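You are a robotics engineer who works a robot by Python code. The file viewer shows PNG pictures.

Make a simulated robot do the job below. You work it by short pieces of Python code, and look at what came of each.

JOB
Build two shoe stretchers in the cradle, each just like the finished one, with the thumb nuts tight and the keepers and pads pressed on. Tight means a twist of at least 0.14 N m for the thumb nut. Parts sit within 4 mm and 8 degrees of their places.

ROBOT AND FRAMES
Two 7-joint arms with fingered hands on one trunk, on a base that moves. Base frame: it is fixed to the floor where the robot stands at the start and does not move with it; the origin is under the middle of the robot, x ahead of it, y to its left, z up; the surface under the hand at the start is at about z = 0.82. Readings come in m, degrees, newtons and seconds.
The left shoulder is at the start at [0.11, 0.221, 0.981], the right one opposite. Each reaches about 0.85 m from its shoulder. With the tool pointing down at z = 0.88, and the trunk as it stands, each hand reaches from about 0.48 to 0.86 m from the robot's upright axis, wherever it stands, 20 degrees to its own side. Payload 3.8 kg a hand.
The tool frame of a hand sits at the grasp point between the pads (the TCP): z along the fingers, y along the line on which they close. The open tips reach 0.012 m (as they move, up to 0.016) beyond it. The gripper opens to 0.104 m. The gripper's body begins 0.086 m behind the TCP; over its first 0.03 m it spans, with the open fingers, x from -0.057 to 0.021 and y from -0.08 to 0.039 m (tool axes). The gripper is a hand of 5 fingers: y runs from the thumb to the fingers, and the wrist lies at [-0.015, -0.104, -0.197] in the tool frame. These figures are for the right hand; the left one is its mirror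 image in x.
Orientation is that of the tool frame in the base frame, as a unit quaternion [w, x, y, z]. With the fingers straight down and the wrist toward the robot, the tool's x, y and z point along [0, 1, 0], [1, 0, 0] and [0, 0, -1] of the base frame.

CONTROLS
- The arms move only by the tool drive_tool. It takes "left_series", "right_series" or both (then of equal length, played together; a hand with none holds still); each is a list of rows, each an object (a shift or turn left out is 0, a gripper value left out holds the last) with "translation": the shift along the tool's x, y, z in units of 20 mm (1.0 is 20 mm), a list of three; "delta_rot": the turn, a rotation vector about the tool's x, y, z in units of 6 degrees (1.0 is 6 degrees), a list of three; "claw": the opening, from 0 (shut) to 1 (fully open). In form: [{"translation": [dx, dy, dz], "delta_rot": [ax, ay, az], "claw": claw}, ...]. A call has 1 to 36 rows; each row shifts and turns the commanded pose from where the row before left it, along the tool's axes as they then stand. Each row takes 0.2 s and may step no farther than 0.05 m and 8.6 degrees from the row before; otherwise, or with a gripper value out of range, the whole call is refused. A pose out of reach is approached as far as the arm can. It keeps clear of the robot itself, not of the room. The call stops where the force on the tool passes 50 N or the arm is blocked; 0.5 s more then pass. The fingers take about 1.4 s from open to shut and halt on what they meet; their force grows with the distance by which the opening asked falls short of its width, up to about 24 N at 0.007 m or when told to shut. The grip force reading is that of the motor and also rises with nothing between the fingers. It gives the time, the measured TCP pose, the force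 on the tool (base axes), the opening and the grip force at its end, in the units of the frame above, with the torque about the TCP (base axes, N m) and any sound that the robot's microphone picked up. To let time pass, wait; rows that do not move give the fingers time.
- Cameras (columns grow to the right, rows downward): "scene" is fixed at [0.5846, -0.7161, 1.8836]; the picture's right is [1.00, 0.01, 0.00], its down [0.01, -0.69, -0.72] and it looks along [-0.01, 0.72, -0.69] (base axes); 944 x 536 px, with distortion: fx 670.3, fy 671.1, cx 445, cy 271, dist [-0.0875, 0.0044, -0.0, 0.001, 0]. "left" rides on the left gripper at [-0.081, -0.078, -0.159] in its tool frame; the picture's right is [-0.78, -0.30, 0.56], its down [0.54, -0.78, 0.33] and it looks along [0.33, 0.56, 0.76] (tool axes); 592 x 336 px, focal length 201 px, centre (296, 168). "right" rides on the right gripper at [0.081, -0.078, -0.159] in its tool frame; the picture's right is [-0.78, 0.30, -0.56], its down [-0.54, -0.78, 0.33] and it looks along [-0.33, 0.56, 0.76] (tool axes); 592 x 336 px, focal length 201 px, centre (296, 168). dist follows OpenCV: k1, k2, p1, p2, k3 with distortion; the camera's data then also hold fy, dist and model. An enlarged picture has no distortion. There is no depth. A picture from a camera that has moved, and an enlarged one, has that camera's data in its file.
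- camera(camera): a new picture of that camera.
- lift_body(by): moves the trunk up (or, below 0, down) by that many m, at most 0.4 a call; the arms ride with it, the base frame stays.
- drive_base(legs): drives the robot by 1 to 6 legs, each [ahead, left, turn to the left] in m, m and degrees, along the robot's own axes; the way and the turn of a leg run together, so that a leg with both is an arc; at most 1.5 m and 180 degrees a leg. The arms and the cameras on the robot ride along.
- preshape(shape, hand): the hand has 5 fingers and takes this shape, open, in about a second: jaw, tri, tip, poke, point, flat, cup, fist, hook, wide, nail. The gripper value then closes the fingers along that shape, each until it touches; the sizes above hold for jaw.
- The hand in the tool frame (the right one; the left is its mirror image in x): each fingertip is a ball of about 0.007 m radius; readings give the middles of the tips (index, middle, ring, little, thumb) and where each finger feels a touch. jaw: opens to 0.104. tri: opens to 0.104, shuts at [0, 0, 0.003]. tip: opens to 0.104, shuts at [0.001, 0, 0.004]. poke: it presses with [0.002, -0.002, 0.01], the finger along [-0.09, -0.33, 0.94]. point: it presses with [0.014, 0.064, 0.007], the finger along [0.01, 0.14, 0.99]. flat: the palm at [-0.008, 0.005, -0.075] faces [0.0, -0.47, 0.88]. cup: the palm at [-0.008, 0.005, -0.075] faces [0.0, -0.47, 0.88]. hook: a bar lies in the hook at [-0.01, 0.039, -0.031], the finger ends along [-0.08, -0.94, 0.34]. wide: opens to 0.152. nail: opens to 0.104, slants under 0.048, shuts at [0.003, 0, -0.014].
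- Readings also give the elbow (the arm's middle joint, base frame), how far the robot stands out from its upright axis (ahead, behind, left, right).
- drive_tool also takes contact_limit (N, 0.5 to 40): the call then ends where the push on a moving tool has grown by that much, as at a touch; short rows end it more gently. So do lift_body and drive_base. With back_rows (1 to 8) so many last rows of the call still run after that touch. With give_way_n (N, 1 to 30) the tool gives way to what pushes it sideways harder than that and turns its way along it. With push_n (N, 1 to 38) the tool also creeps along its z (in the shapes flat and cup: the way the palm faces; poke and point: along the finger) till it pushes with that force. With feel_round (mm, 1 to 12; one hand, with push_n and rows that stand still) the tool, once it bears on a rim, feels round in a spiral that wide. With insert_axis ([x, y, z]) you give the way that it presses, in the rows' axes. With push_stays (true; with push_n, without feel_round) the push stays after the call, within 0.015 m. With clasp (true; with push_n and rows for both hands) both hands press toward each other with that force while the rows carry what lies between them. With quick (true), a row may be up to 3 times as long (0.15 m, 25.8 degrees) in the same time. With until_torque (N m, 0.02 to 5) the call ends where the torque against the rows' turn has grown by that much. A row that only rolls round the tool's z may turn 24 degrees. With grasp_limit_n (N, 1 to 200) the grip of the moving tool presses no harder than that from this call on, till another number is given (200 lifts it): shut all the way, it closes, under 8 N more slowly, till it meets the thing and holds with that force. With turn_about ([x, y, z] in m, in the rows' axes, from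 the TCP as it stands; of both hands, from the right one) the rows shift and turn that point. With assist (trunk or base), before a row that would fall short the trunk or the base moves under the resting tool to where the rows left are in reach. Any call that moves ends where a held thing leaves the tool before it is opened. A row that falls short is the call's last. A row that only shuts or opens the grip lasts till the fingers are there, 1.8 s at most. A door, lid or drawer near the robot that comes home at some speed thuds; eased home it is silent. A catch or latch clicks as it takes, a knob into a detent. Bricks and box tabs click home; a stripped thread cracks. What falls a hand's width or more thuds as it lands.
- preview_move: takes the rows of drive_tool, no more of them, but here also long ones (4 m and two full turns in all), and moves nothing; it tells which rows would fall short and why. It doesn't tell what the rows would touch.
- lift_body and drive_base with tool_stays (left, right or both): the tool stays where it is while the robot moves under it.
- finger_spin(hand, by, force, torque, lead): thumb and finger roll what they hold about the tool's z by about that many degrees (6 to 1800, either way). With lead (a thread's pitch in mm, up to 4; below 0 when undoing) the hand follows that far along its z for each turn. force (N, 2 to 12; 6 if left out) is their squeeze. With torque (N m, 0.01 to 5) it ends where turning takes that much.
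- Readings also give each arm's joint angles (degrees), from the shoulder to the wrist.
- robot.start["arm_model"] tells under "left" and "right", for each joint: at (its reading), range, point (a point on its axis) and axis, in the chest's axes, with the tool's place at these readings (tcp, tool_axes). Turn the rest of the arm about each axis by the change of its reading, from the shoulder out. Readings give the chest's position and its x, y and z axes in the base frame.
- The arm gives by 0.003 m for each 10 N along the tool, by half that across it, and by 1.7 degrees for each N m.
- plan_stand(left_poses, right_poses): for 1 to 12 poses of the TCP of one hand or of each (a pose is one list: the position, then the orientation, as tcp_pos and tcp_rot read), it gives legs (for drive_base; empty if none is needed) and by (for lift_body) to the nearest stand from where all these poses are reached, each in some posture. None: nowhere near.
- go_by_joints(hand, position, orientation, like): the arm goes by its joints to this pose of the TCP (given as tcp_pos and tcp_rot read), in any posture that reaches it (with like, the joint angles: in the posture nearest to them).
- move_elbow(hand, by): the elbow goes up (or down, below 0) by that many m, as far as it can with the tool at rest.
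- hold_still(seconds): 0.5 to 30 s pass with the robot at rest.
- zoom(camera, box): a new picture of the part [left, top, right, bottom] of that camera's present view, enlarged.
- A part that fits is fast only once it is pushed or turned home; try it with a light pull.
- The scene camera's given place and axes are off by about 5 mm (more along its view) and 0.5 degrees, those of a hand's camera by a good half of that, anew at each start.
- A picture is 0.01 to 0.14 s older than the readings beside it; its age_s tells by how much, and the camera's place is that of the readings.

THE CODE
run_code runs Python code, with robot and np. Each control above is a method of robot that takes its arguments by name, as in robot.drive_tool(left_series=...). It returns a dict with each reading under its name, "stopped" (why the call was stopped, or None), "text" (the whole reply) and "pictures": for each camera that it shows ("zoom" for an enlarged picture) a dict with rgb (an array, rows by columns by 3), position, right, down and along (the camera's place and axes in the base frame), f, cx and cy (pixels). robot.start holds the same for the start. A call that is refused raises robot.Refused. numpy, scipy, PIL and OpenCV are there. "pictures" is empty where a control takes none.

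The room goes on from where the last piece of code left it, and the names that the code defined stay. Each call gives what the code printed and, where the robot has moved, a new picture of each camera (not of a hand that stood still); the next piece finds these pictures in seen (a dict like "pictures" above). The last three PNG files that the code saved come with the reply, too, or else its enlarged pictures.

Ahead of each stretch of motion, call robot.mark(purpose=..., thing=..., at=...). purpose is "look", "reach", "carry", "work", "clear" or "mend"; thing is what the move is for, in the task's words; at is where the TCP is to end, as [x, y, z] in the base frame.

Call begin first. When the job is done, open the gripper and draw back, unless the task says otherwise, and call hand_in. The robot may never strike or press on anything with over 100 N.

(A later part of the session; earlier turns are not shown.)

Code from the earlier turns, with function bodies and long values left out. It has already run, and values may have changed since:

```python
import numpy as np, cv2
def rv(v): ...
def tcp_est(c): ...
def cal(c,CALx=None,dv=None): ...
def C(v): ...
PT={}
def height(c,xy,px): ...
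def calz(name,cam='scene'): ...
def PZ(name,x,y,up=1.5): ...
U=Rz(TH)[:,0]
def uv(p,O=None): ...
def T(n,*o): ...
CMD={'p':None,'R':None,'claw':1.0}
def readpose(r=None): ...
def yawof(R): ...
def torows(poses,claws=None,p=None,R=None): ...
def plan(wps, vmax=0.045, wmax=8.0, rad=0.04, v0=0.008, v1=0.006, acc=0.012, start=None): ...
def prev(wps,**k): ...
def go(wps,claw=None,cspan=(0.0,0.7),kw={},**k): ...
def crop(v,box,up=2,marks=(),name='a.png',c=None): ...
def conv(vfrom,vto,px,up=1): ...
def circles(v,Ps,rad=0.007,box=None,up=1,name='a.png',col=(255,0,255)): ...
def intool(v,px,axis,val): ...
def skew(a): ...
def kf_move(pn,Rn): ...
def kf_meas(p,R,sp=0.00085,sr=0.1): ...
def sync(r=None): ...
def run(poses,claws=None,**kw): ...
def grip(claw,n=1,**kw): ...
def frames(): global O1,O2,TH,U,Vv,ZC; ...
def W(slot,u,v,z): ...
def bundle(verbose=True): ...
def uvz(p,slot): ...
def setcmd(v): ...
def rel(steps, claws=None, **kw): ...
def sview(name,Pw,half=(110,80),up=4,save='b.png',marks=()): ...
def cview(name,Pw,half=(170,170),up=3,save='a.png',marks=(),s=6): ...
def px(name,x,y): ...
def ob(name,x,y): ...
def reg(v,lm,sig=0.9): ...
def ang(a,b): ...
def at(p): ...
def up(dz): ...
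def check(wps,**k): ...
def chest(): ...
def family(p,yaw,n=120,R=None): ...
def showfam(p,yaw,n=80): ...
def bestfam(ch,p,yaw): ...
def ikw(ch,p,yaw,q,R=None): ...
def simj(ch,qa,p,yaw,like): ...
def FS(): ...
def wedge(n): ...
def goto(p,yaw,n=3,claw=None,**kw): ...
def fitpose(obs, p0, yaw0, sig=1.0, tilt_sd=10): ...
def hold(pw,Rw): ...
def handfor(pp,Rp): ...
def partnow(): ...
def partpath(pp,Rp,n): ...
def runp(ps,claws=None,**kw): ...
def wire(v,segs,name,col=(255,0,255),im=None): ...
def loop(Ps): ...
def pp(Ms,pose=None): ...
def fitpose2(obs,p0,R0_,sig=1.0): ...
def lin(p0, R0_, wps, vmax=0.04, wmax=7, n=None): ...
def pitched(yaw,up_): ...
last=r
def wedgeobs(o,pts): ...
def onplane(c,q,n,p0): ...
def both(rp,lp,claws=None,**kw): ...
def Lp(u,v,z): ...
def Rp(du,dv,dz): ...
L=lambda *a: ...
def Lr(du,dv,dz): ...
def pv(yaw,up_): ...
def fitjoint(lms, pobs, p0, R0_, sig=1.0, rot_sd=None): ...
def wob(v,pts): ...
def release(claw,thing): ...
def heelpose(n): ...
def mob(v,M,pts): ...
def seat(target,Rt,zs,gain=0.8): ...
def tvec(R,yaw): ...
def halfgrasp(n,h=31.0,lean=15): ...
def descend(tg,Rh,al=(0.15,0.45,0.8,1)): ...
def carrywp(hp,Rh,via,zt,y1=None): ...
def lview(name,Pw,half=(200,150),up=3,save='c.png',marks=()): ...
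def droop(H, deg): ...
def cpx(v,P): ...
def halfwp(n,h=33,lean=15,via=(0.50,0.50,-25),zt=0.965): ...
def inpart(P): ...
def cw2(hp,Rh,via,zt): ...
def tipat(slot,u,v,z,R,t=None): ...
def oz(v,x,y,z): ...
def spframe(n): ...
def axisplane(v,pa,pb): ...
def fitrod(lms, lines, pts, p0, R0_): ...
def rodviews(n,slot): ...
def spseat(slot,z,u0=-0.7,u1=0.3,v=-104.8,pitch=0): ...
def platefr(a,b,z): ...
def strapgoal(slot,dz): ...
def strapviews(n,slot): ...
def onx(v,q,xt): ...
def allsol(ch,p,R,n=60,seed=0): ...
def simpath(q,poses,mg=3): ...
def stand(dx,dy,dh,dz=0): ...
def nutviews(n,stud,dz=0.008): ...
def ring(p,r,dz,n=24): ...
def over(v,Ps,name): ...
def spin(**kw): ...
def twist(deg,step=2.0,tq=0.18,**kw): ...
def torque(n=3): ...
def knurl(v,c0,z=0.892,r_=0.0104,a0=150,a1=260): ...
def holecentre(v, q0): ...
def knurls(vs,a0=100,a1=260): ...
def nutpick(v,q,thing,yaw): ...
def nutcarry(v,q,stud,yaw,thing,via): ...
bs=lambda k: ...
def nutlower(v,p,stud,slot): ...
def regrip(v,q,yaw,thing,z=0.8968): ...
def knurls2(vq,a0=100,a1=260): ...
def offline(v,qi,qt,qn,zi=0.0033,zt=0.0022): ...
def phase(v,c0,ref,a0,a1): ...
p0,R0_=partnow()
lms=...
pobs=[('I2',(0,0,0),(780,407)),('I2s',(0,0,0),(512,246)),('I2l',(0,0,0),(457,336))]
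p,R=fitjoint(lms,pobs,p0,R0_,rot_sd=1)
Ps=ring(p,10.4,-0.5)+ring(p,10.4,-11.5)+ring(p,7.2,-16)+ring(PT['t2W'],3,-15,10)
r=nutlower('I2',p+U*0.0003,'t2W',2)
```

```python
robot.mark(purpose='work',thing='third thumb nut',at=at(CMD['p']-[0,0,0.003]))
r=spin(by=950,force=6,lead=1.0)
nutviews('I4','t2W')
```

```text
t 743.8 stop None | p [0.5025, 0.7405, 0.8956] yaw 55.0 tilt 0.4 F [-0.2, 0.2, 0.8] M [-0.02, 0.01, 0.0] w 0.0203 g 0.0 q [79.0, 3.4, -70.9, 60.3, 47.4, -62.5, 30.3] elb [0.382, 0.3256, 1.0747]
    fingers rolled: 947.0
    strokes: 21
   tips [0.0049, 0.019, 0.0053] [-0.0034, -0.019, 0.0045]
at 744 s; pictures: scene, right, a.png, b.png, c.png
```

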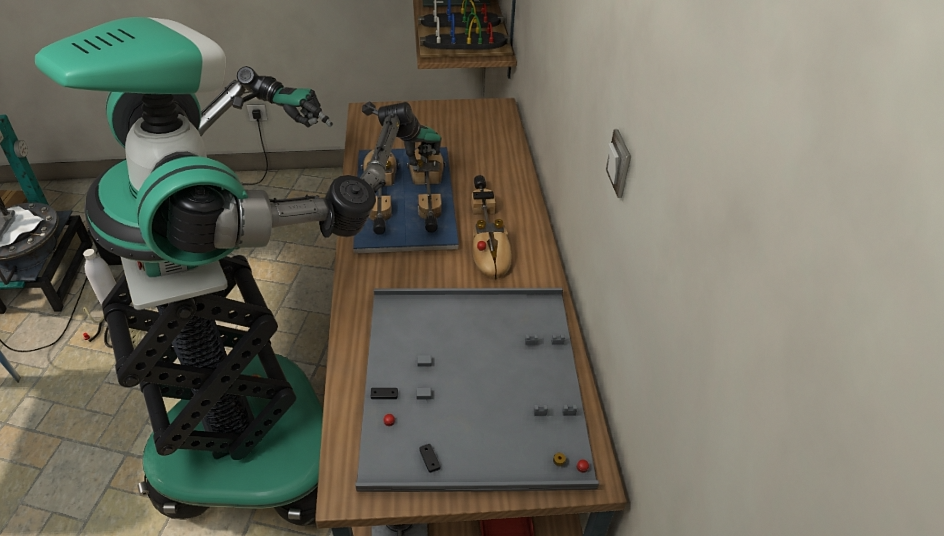

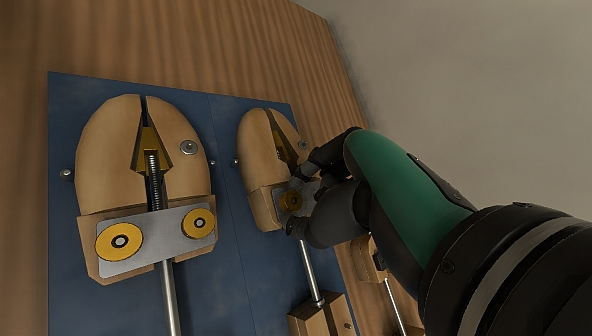

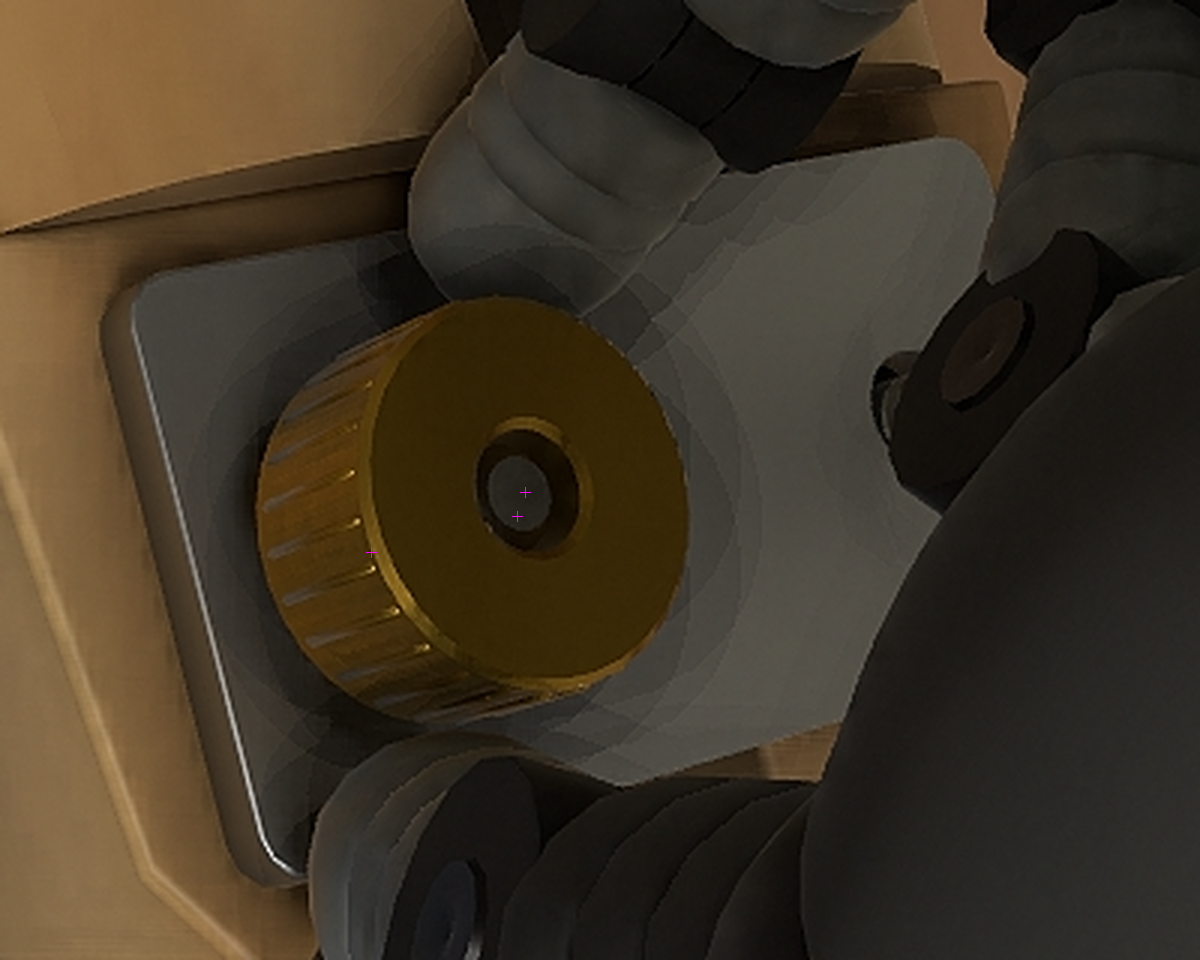

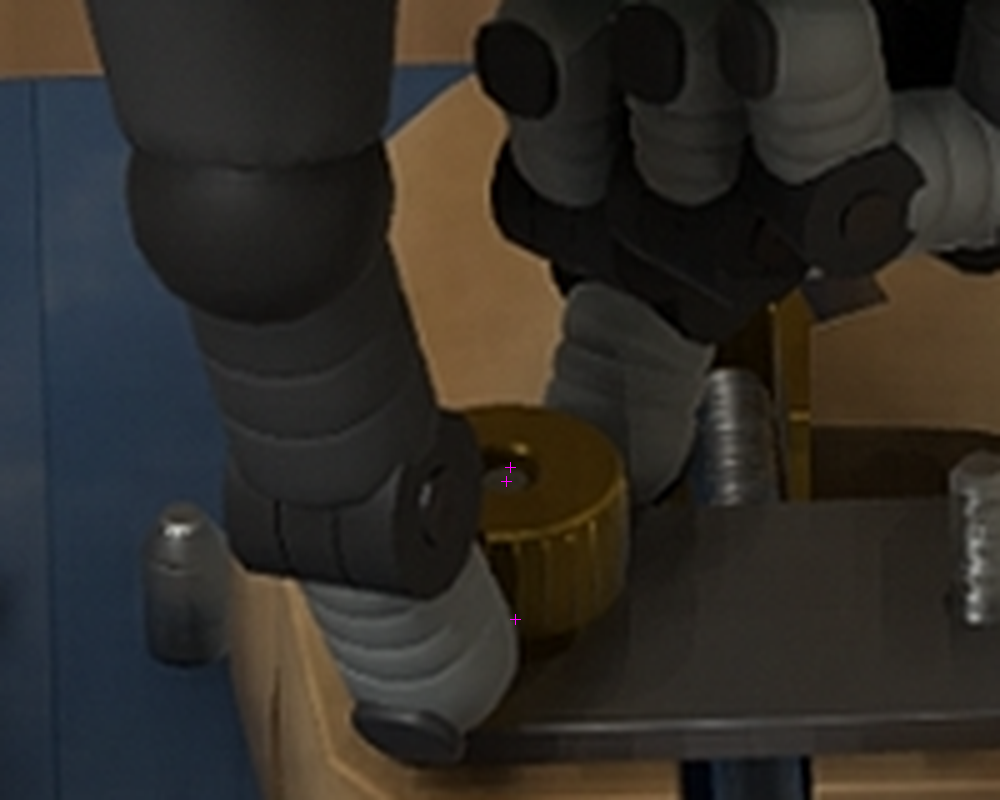

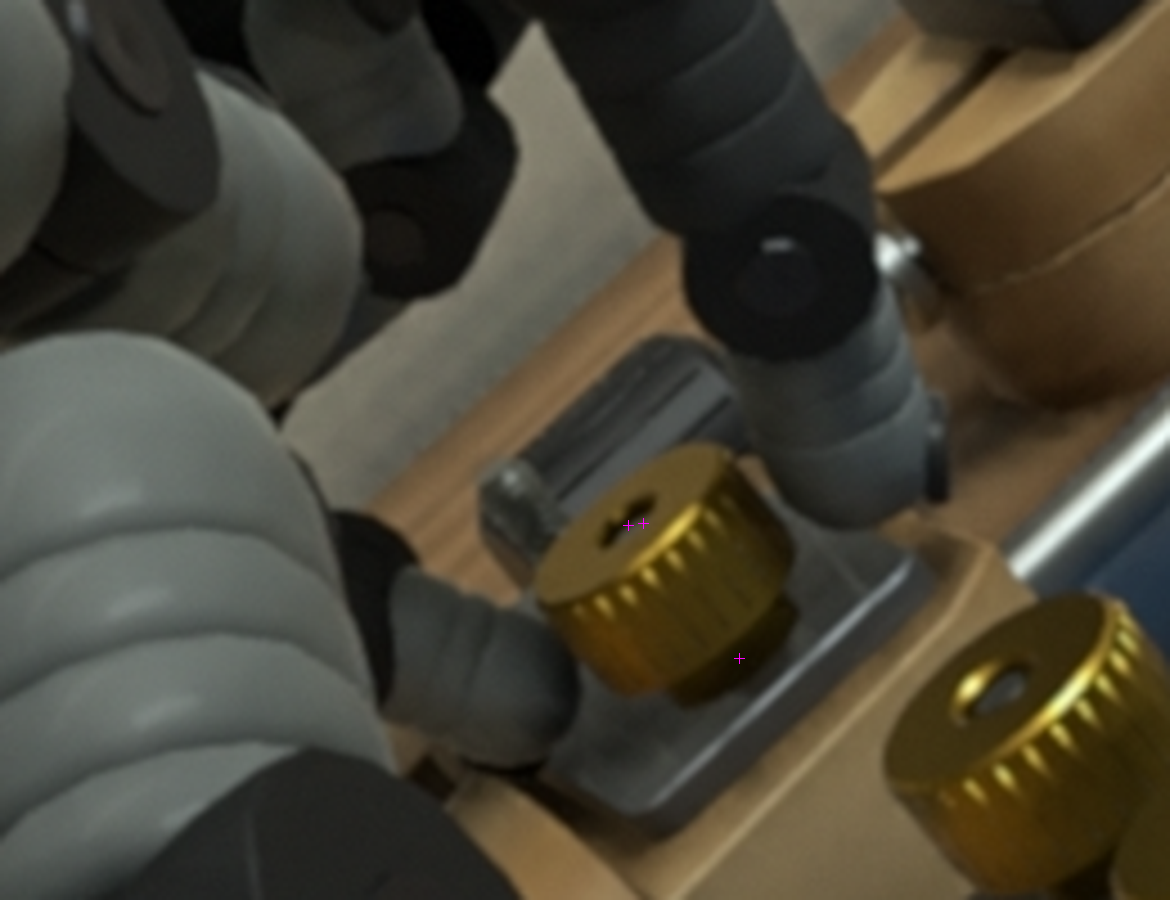

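```python
robot.mark(purpose='work',thing='thumb nut',at=at(CMD['p']))
r=spin(by=360,force=10)
print(r['text'][:900])
nutviews('I5','t2W',dz=0.0)
```

```text
t 768.2 stop None | p [0.5027, 0.7404, 0.8957] yaw 54.7 tilt 0.3 F [-0.1, 0.1, 0.5] M [0.0, 0.02, 0.02] w 0.0242 g 0.1 q [79.0, 3.4, -70.9, 60.3, 47.4, -62.5, 30.3] elb [0.382, 0.3256, 1.0747]
    left_mean force: [0.12, -0.08, 0.02]
    right_mean force: [0.28, -0.66, 0.02]
    fingers rolled: 361.0
    strokes: 11
   tips [0.0072, 0.0178, 0.0038] [-0.0074, -0.0176, 0.0029]
clock: 768.2
left_tcp_pos: [0.2311, 0.7966, 0.959]
left_tcp_rot: [0.248, 0.787, 0.539, 0.169]
left_force: [-0.3, 0.1, -0.6]
left_mean force: [0.12, -0.08, 0.02]
left_moment: [-0.02, 0.0, -0.01]
left_gripper_width: 0.0
left_grasp_force: 0.1
left_shape: point
left_fingertips: [[-0.0141, 0.0632, -0.0001], [0.0098, -0.007, -0.0591], [0.0246, -0.0096, -0.0616], [0.037, -0.0103, -0.0672], [-0.0184, 0.0296, -0.0272]]
left_joint angles: [-5.4, 32.4, 30.2, 121.7, 96.0, -71.6, -49.0]
left_elbow: [-0.1813, 0.6991, 0.9192]
right_tcp_pos: [0.5027, 0.7404, 0.8957]
right_tcp_rot: [-0.002, 0.303, 0.953, 0.002]
right_force: [-0.1, 0.1, 0.5]
right_mean force: [0.28, -0.66, 0.02]
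right_moment: [0.0, 0.02, 0.02]
right_gripper_width: 0.0242
right_grasp_force: 0.1
right_shape: tip
right_fingertips: [[0.0072, 0.0178, 0.0038], [-0.0084, -0.0028, -0.052], [-0.0248, -0.0074, -0.0579], [-0.0362, -0.0081, -0.0645],
at 768 s; pictures: scene, right, a.png, b.png, c.png
```

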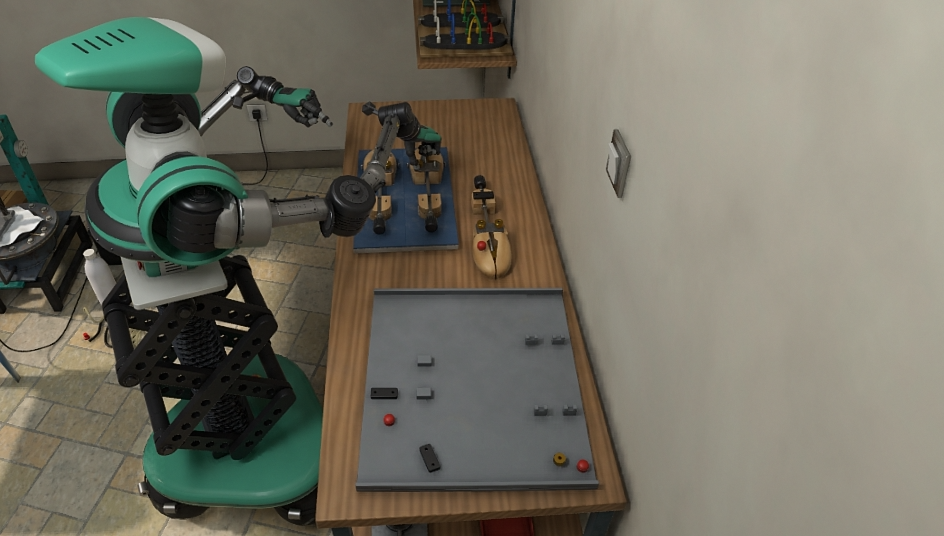

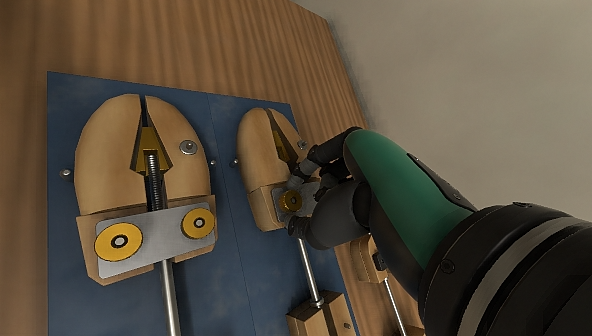

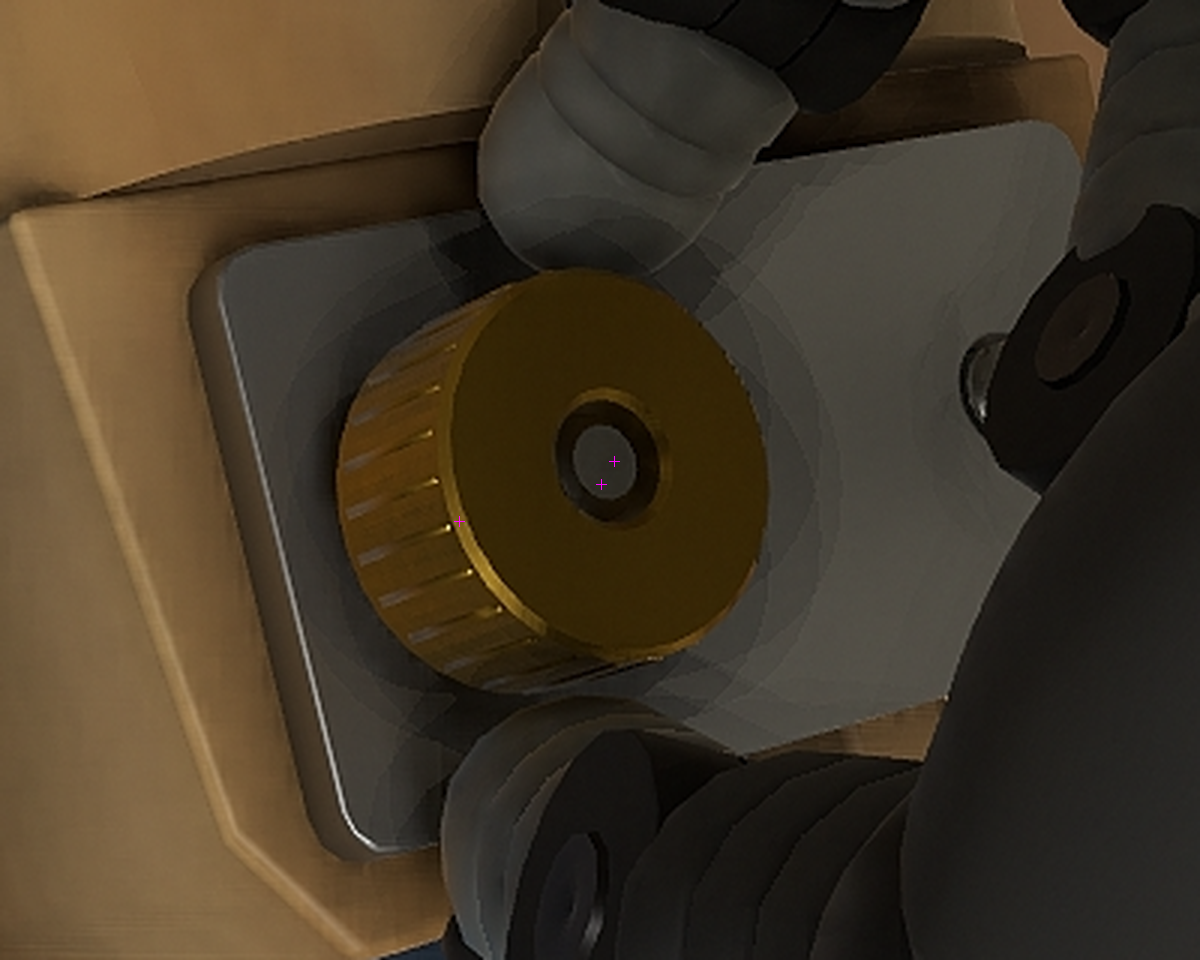

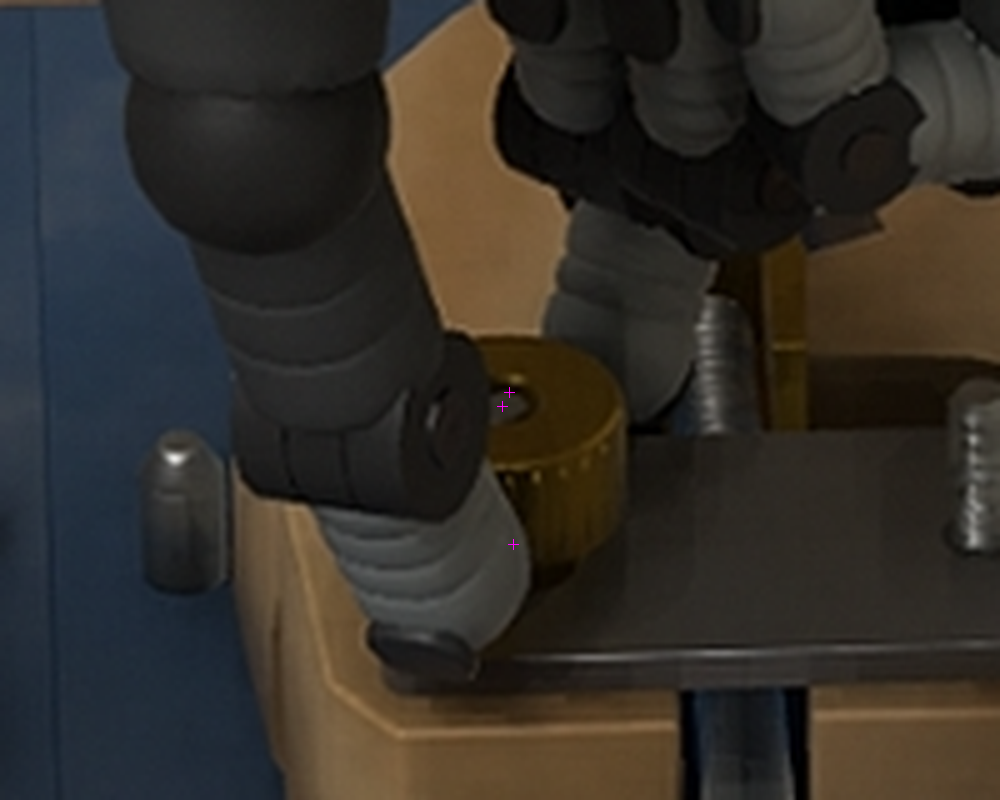

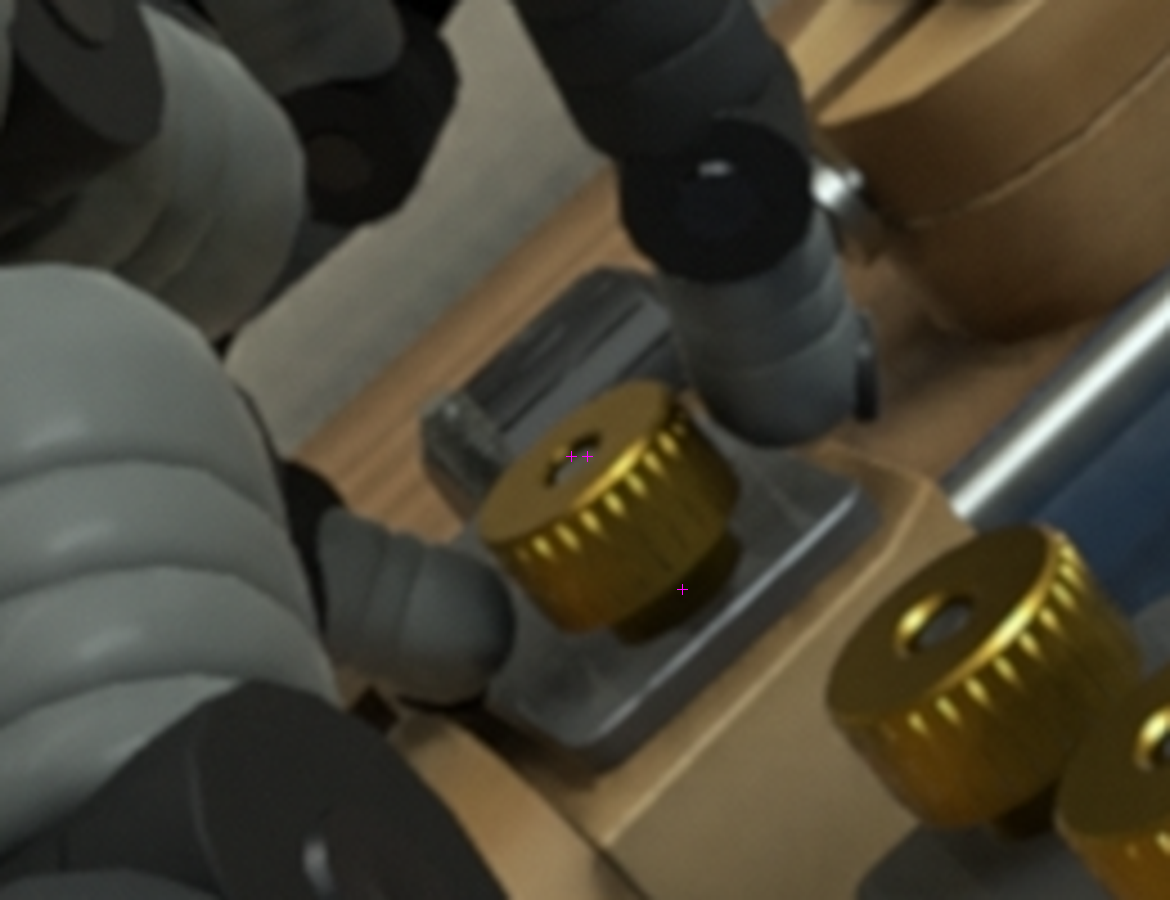

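```python
r=spin(by=200,force=10)
nutviews('I6','t2W',dz=0.0)
knurls2([('I5',(611,459)),('I6',(611,459))])
```

```text
t 785.5 stop None | p [0.5026, 0.7404, 0.8957] yaw 54.7 tilt 0.3 F [-0.3, -0.7, -0.6] M [-0.03, 0.02, -0.01] w 0.025 g 0.0 q [79.0, 3.4, -70.9, 60.3, 47.4, -62.5, 30.3] elb [0.382, 0.3256, 1.0747]
    left_mean force: [-0.09, 0.0, -0.06]
    right_mean force: [0.54, -0.24, 0.07]
    fingers rolled: 198.0
    strokes: 7
   tips [0.0049, 0.0189, 0.0042] [-0.0047, -0.0186, 0.0031]
at 785 s; pictures: scene, a.png, b.png, c.png
```

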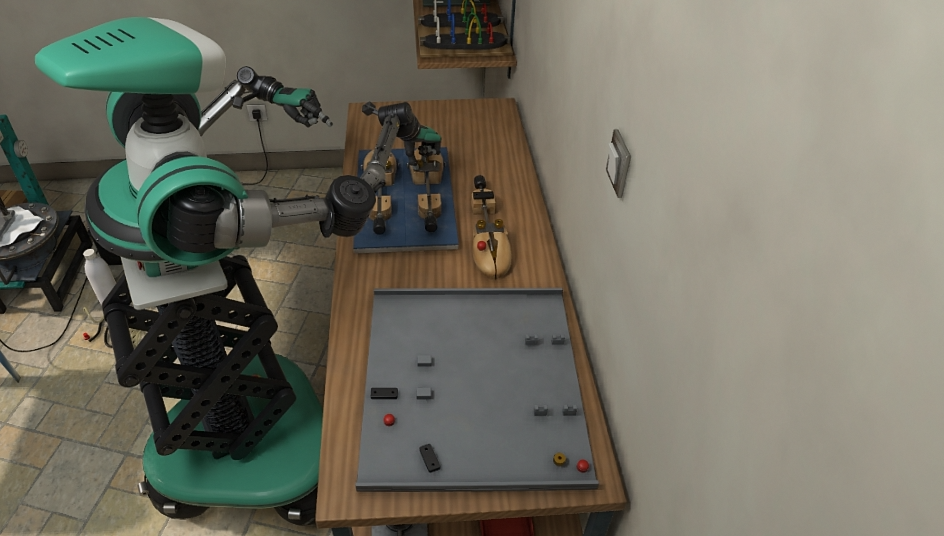

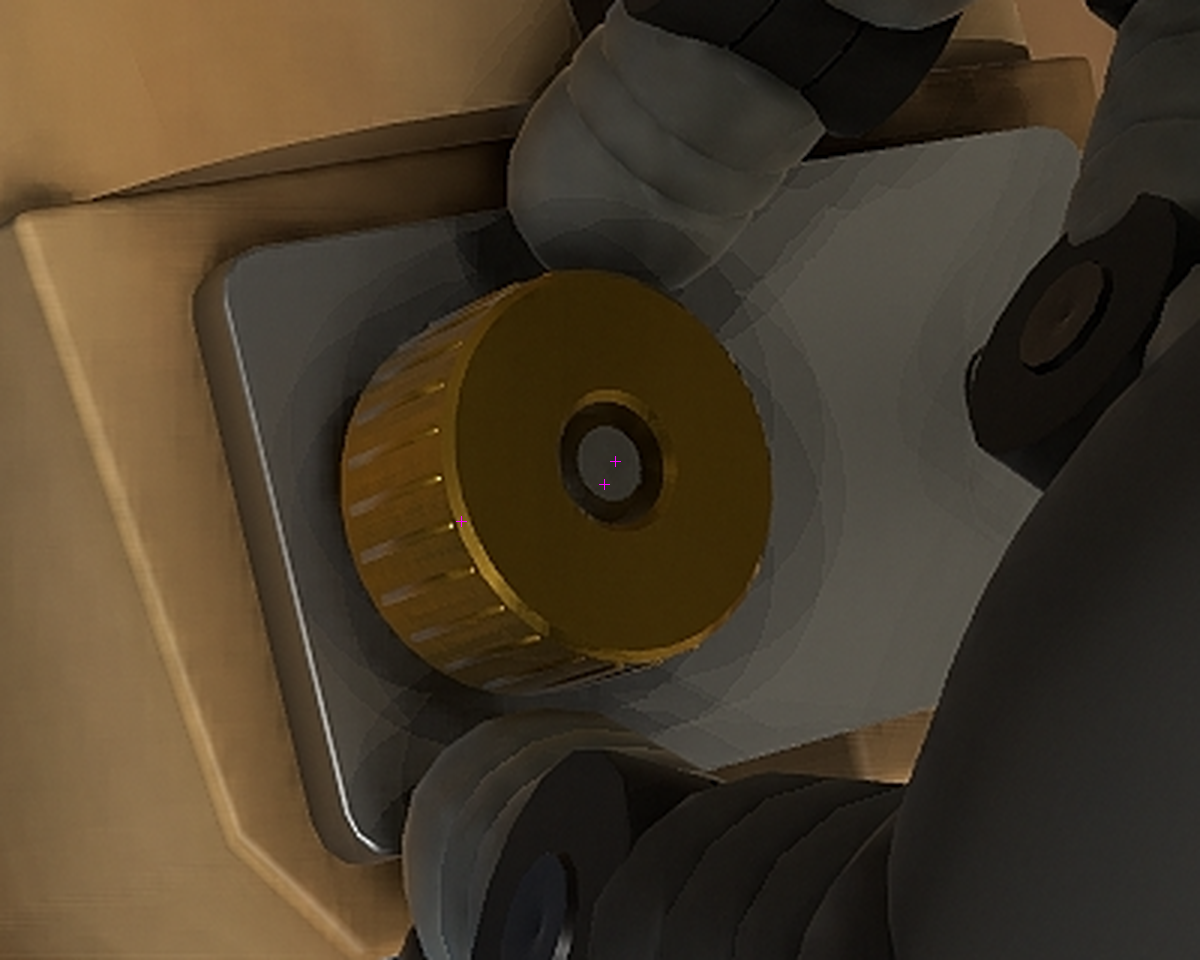

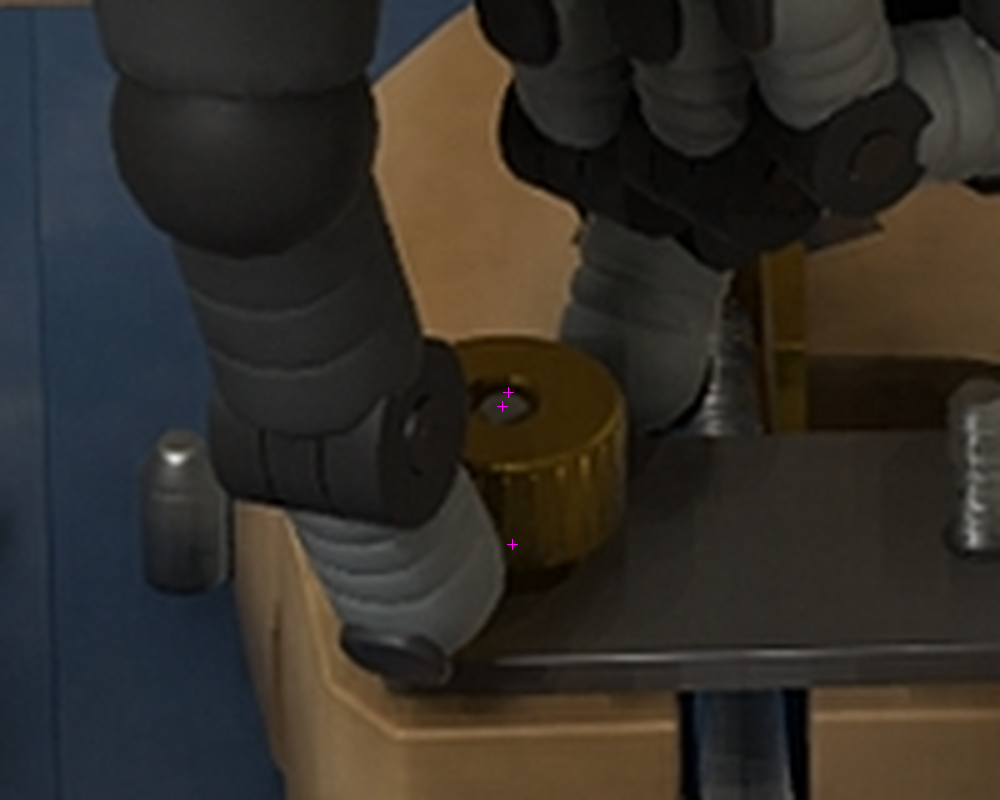

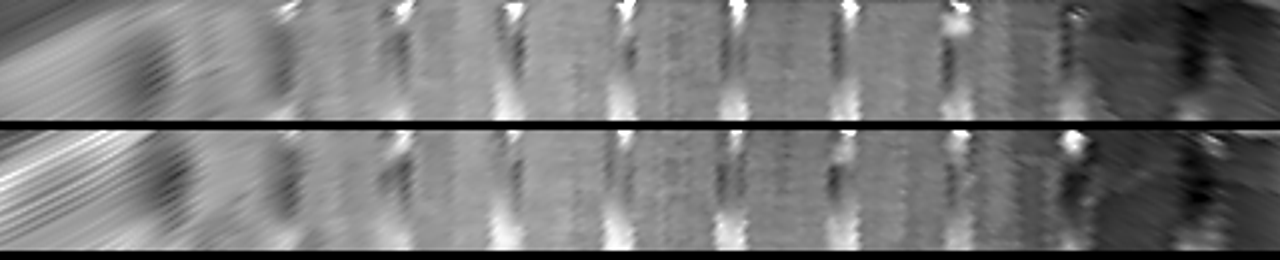

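```python
r=regrip('I6',(612,463),58,'thumb nut',z=0.8962)
cview('I7',PT['t2W'],(200,160),3,'a.png')
```

```text
nut [0.5019 0.7423 0.897 ] shift [-0.3  1.9 -0. ]
t 786.8 stop None | p [0.503, 0.7417, 0.8963] yaw 58.0 tilt 0.4 F [0.6, -1.1, 0.2] M [0.02, -0.02, -0.04] w 0.03 g 0.0 q [79.2, 2.9, -70.4, 58.7, 49.5, -61.8, 25.7] elb [0.3794, 0.3315, 1.0748]
    right_touch: [[0.0032, 0.026, 0.0107], -, -, -, -]
    right joints allow a turn about the tool's z of: [60.0, -40.0]
    read-cmd mm [ 0.6 -1.   0.1] deg [-0.36 -0.02 -0.05]
at 787 s; pictures: scene, right, a.png
```

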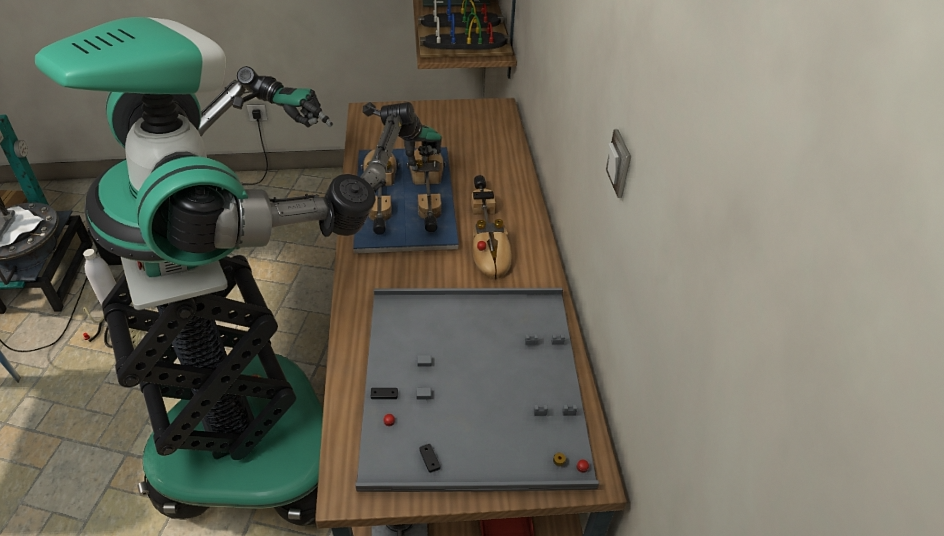

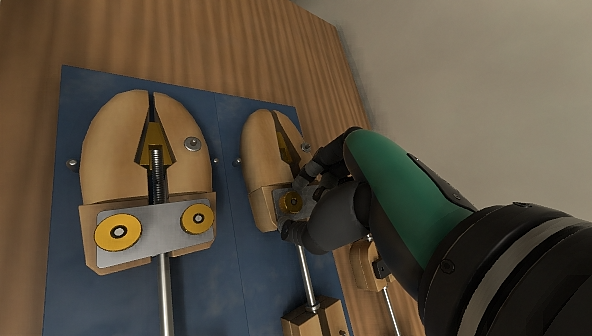

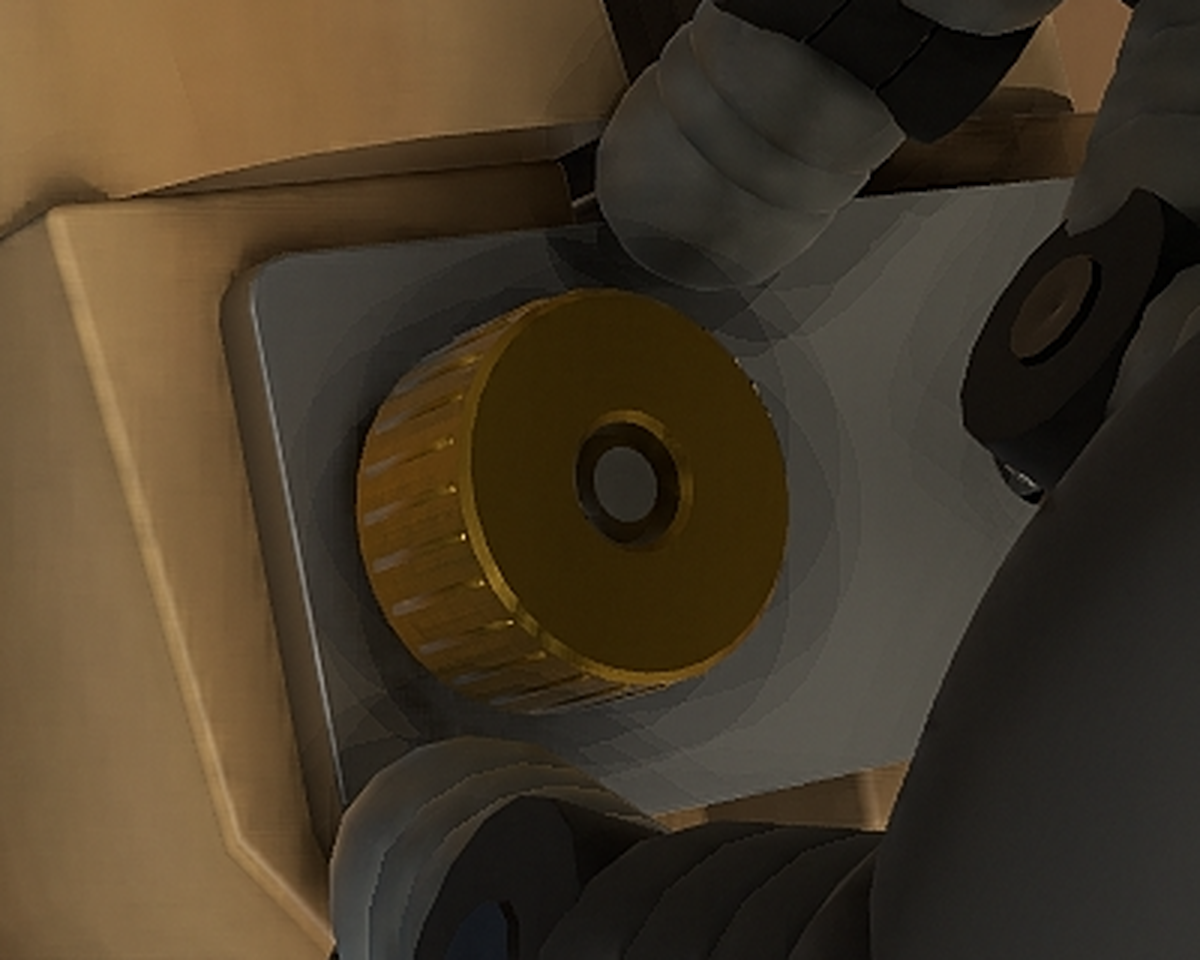

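```python
print(last['right_fingertips'])
n=offline('I7',(712,172),(455,860),(626,484))
pT,RT=C('I7')['T']
for t in (last['right_fingertips'][0],last['right_fingertips'][4]):
    print(cpx('I7',pT+RT@np.array(t)))
print(uvz(pT+RT@np.array([0.0032, 0.026, 0.0107]),2))
```

```text
[[-0.0004, 0.0207, 0.0044], [-0.0077, -0.0037, -0.0474], [-0.0248, -0.0072, -0.0557], [-0.036, -0.0081, -0.0622], [0.0002, -0.0228, 0.0037]]
I7 index [ 0.2 21.4] thumb [  1.8 -21.8] nut [ 0.9 -0.3 -0.5] off x -0.12
(np.float64(706.0), np.float64(193.0))
(np.float64(458.0), np.float64(895.0))
[-7.1 22.  45.8]
at 787 s; pictures: none, as the robot has not moved
```

```python
robot.mark(purpose='work',thing='thumb nut',at=at(CMD['p']))
r=grip(0,1,grasp_limit_n=20)
cview('I8',PT['t2W'],(200,160),3,'a.png')
if abs(r['right_force'][0])<4 and abs(r['right_force'][1])<4:
    r=twist(12,2.0,0.16,turn_about=[0.0,-0.0008,0.0],contact_limit=6,grasp_limit_n=22)
    torque(2)
    cview('I9',PT['t2W'],(200,160),3,'b.png')
```

```text
t 788.5 stop None | p [0.5027, 0.7406, 0.8947] yaw 57.8 tilt 0.2 F [0.8, -0.9, -0.2] M [0.07, -0.05, -0.1] w 0.015 g 20.2 q [79.1, 2.9, -70.5, 58.7, 49.4, -61.8, 25.8] elb [0.3794, 0.3315, 1.0748]
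    left_mean force: [-0.12, 0.11, -0.17]
    right_mean force: [0.39, 0.0, 0.29]
    right_touch: [[0.0017, 0.0087, 0.004], -, -, -, [-0.0002, -0.0111, 0.0016]]
    right joints allow a turn about the tool's z of: [60.0, -40.0]
    tips [0.0024, 0.0128, 0.004] [0.0003, -0.0165, 0.0022]
t 790.0 stop None | p [0.5032, 0.7424, 0.8959] yaw 46.1 tilt 0.2 F [-1.3, 0.0, 0.3] M [0.05, -0.01, 0.01] w 0.0142 g 22.2 q [79.3, 1.2, -71.5, 59.2, 41.9, -66.2, 40.7] elb [0.3743, 0.3341, 1.0736]
    right_touch: [[0.0012, 0.0088, 0.0044], -, -, -, [-0.0022, -0.0108, 0.0018]]
    right joints allow a turn about the tool's z of: [50.0, -60.0]
   tips [0.0026, 0.0123, 0.0039] [-0.002, -0.0164, 0.0018]
Mz [0.1, 0.08] mean [ 0.025 -0.02   0.09 ] F [-0.6 -0.8  0.1] g 21.7
at 791 s; pictures: scene, right, a.png, b.png
```

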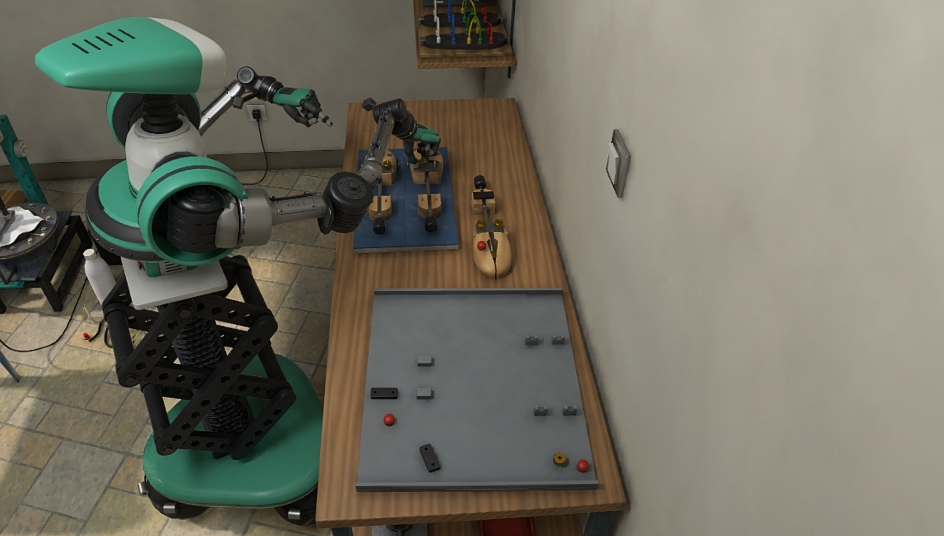

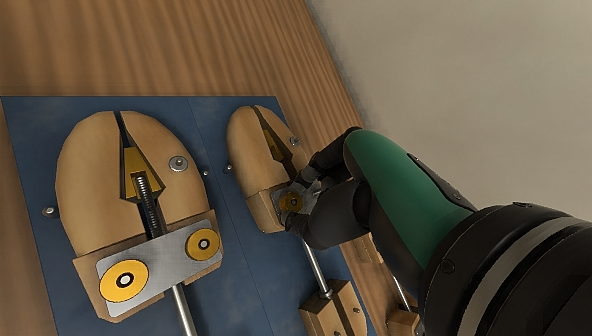

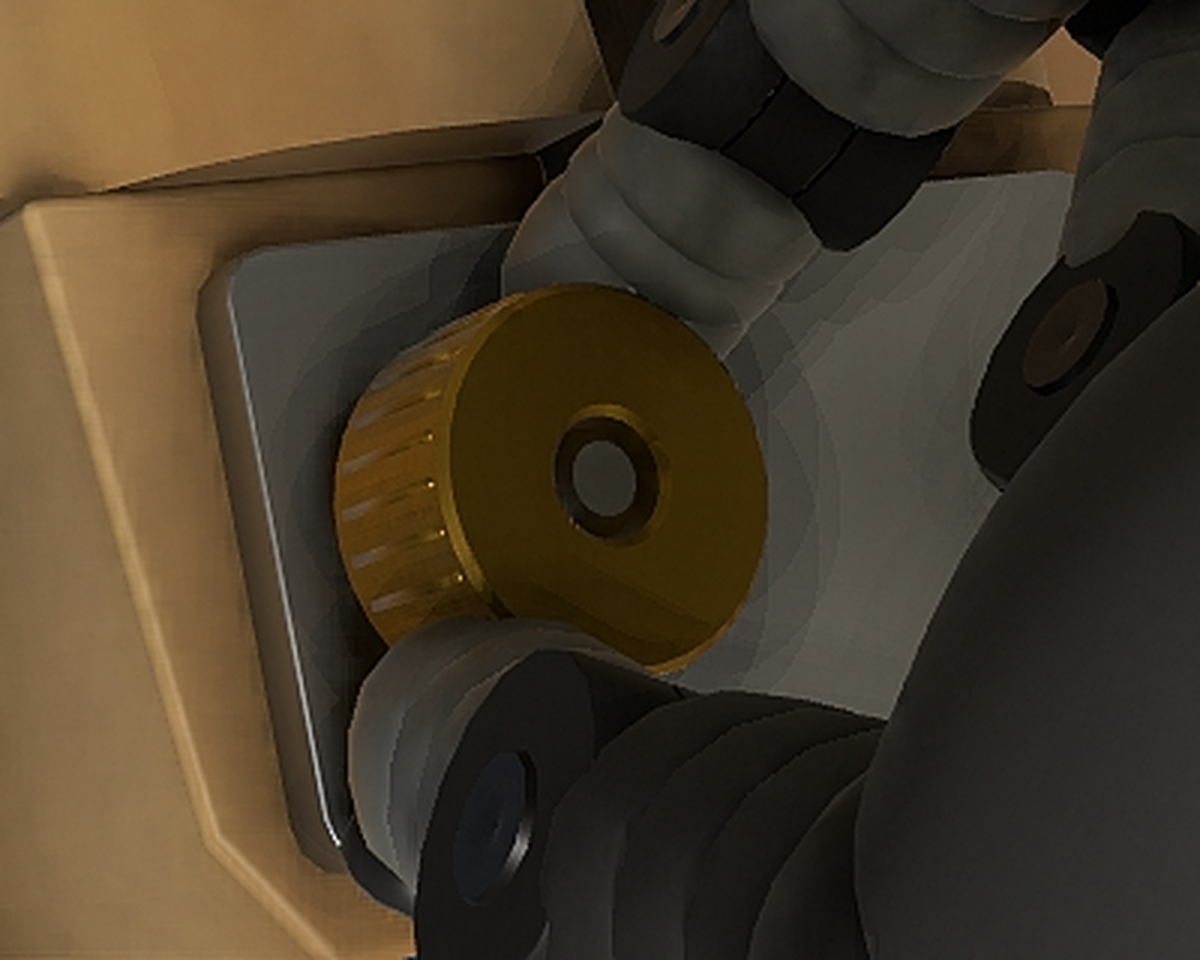

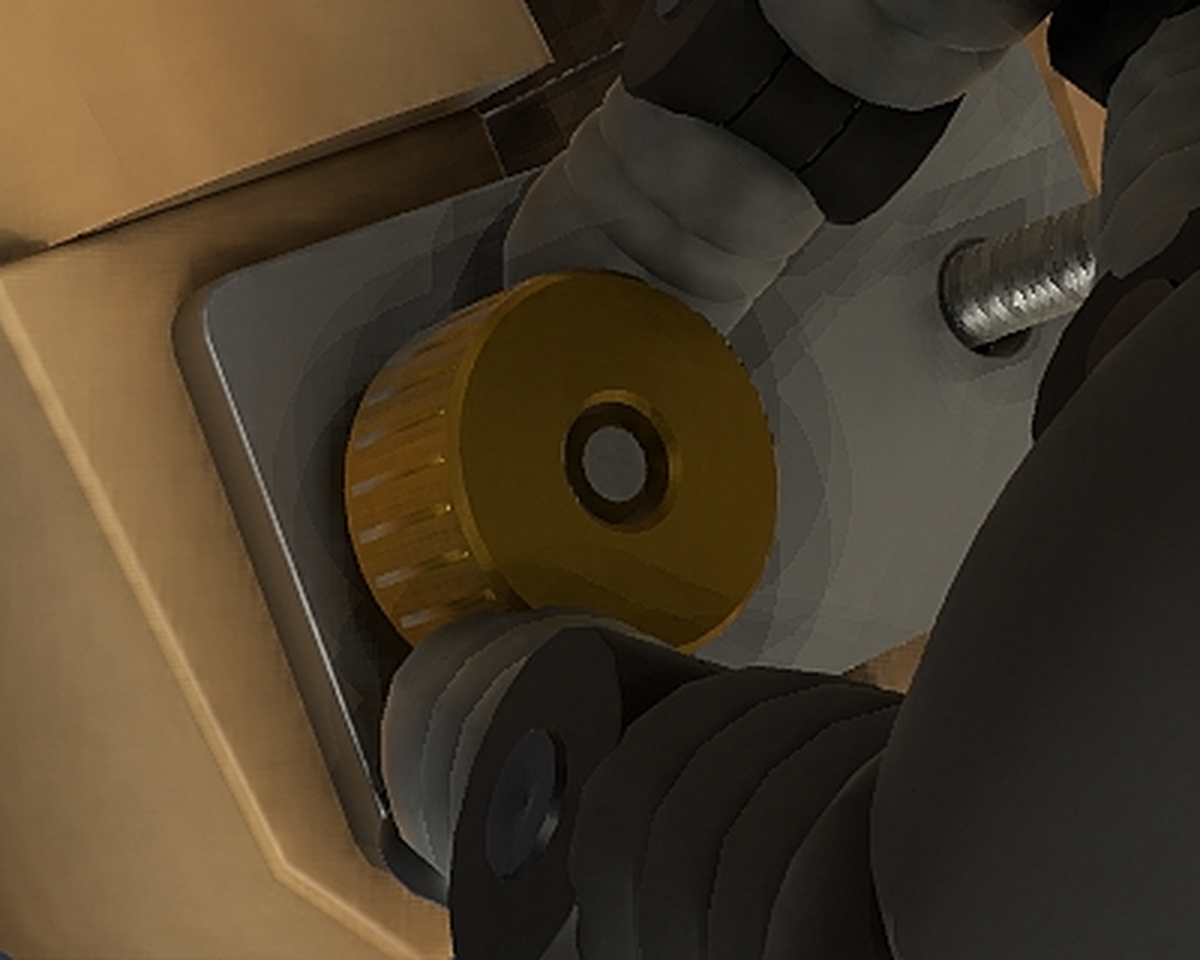

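```python
r=twist(8,2.0,0.16,turn_about=[0.0002,-0.001,0.0],contact_limit=6,grasp_limit_n=23)
torque(3)
cview('I10',PT['t2W'],(200,160),3,'b.png')
```

```text
t 792.4 stop None | p [0.5031, 0.7424, 0.8961] yaw 38.2 tilt 0.4 F [-0.3, -1.6, -0.4] M [0.02, -0.03, 0.15] w 0.0131 g 22.5 q [79.4, -0.6, -72.2, 58.6, 37.4, -69.9, 49.8] elb [0.3661, 0.3418, 1.0759]
    right_touch: [[0.0, 0.0089, 0.0033], -, -, -, [-0.0001, -0.0113, 0.0015]]
    right joints allow a turn about the tool's z of: [40.0, -60.0]
   tips [0.0014, 0.0127, 0.0041] [-0.0008, -0.0157, 0.0015]
Mz [0.16, 0.12, 0.09] mean [0.013 0.007 0.123] F [-0.8 -1.1  0.2] g 22.7
at 794 s; pictures: scene, right, b.png
```

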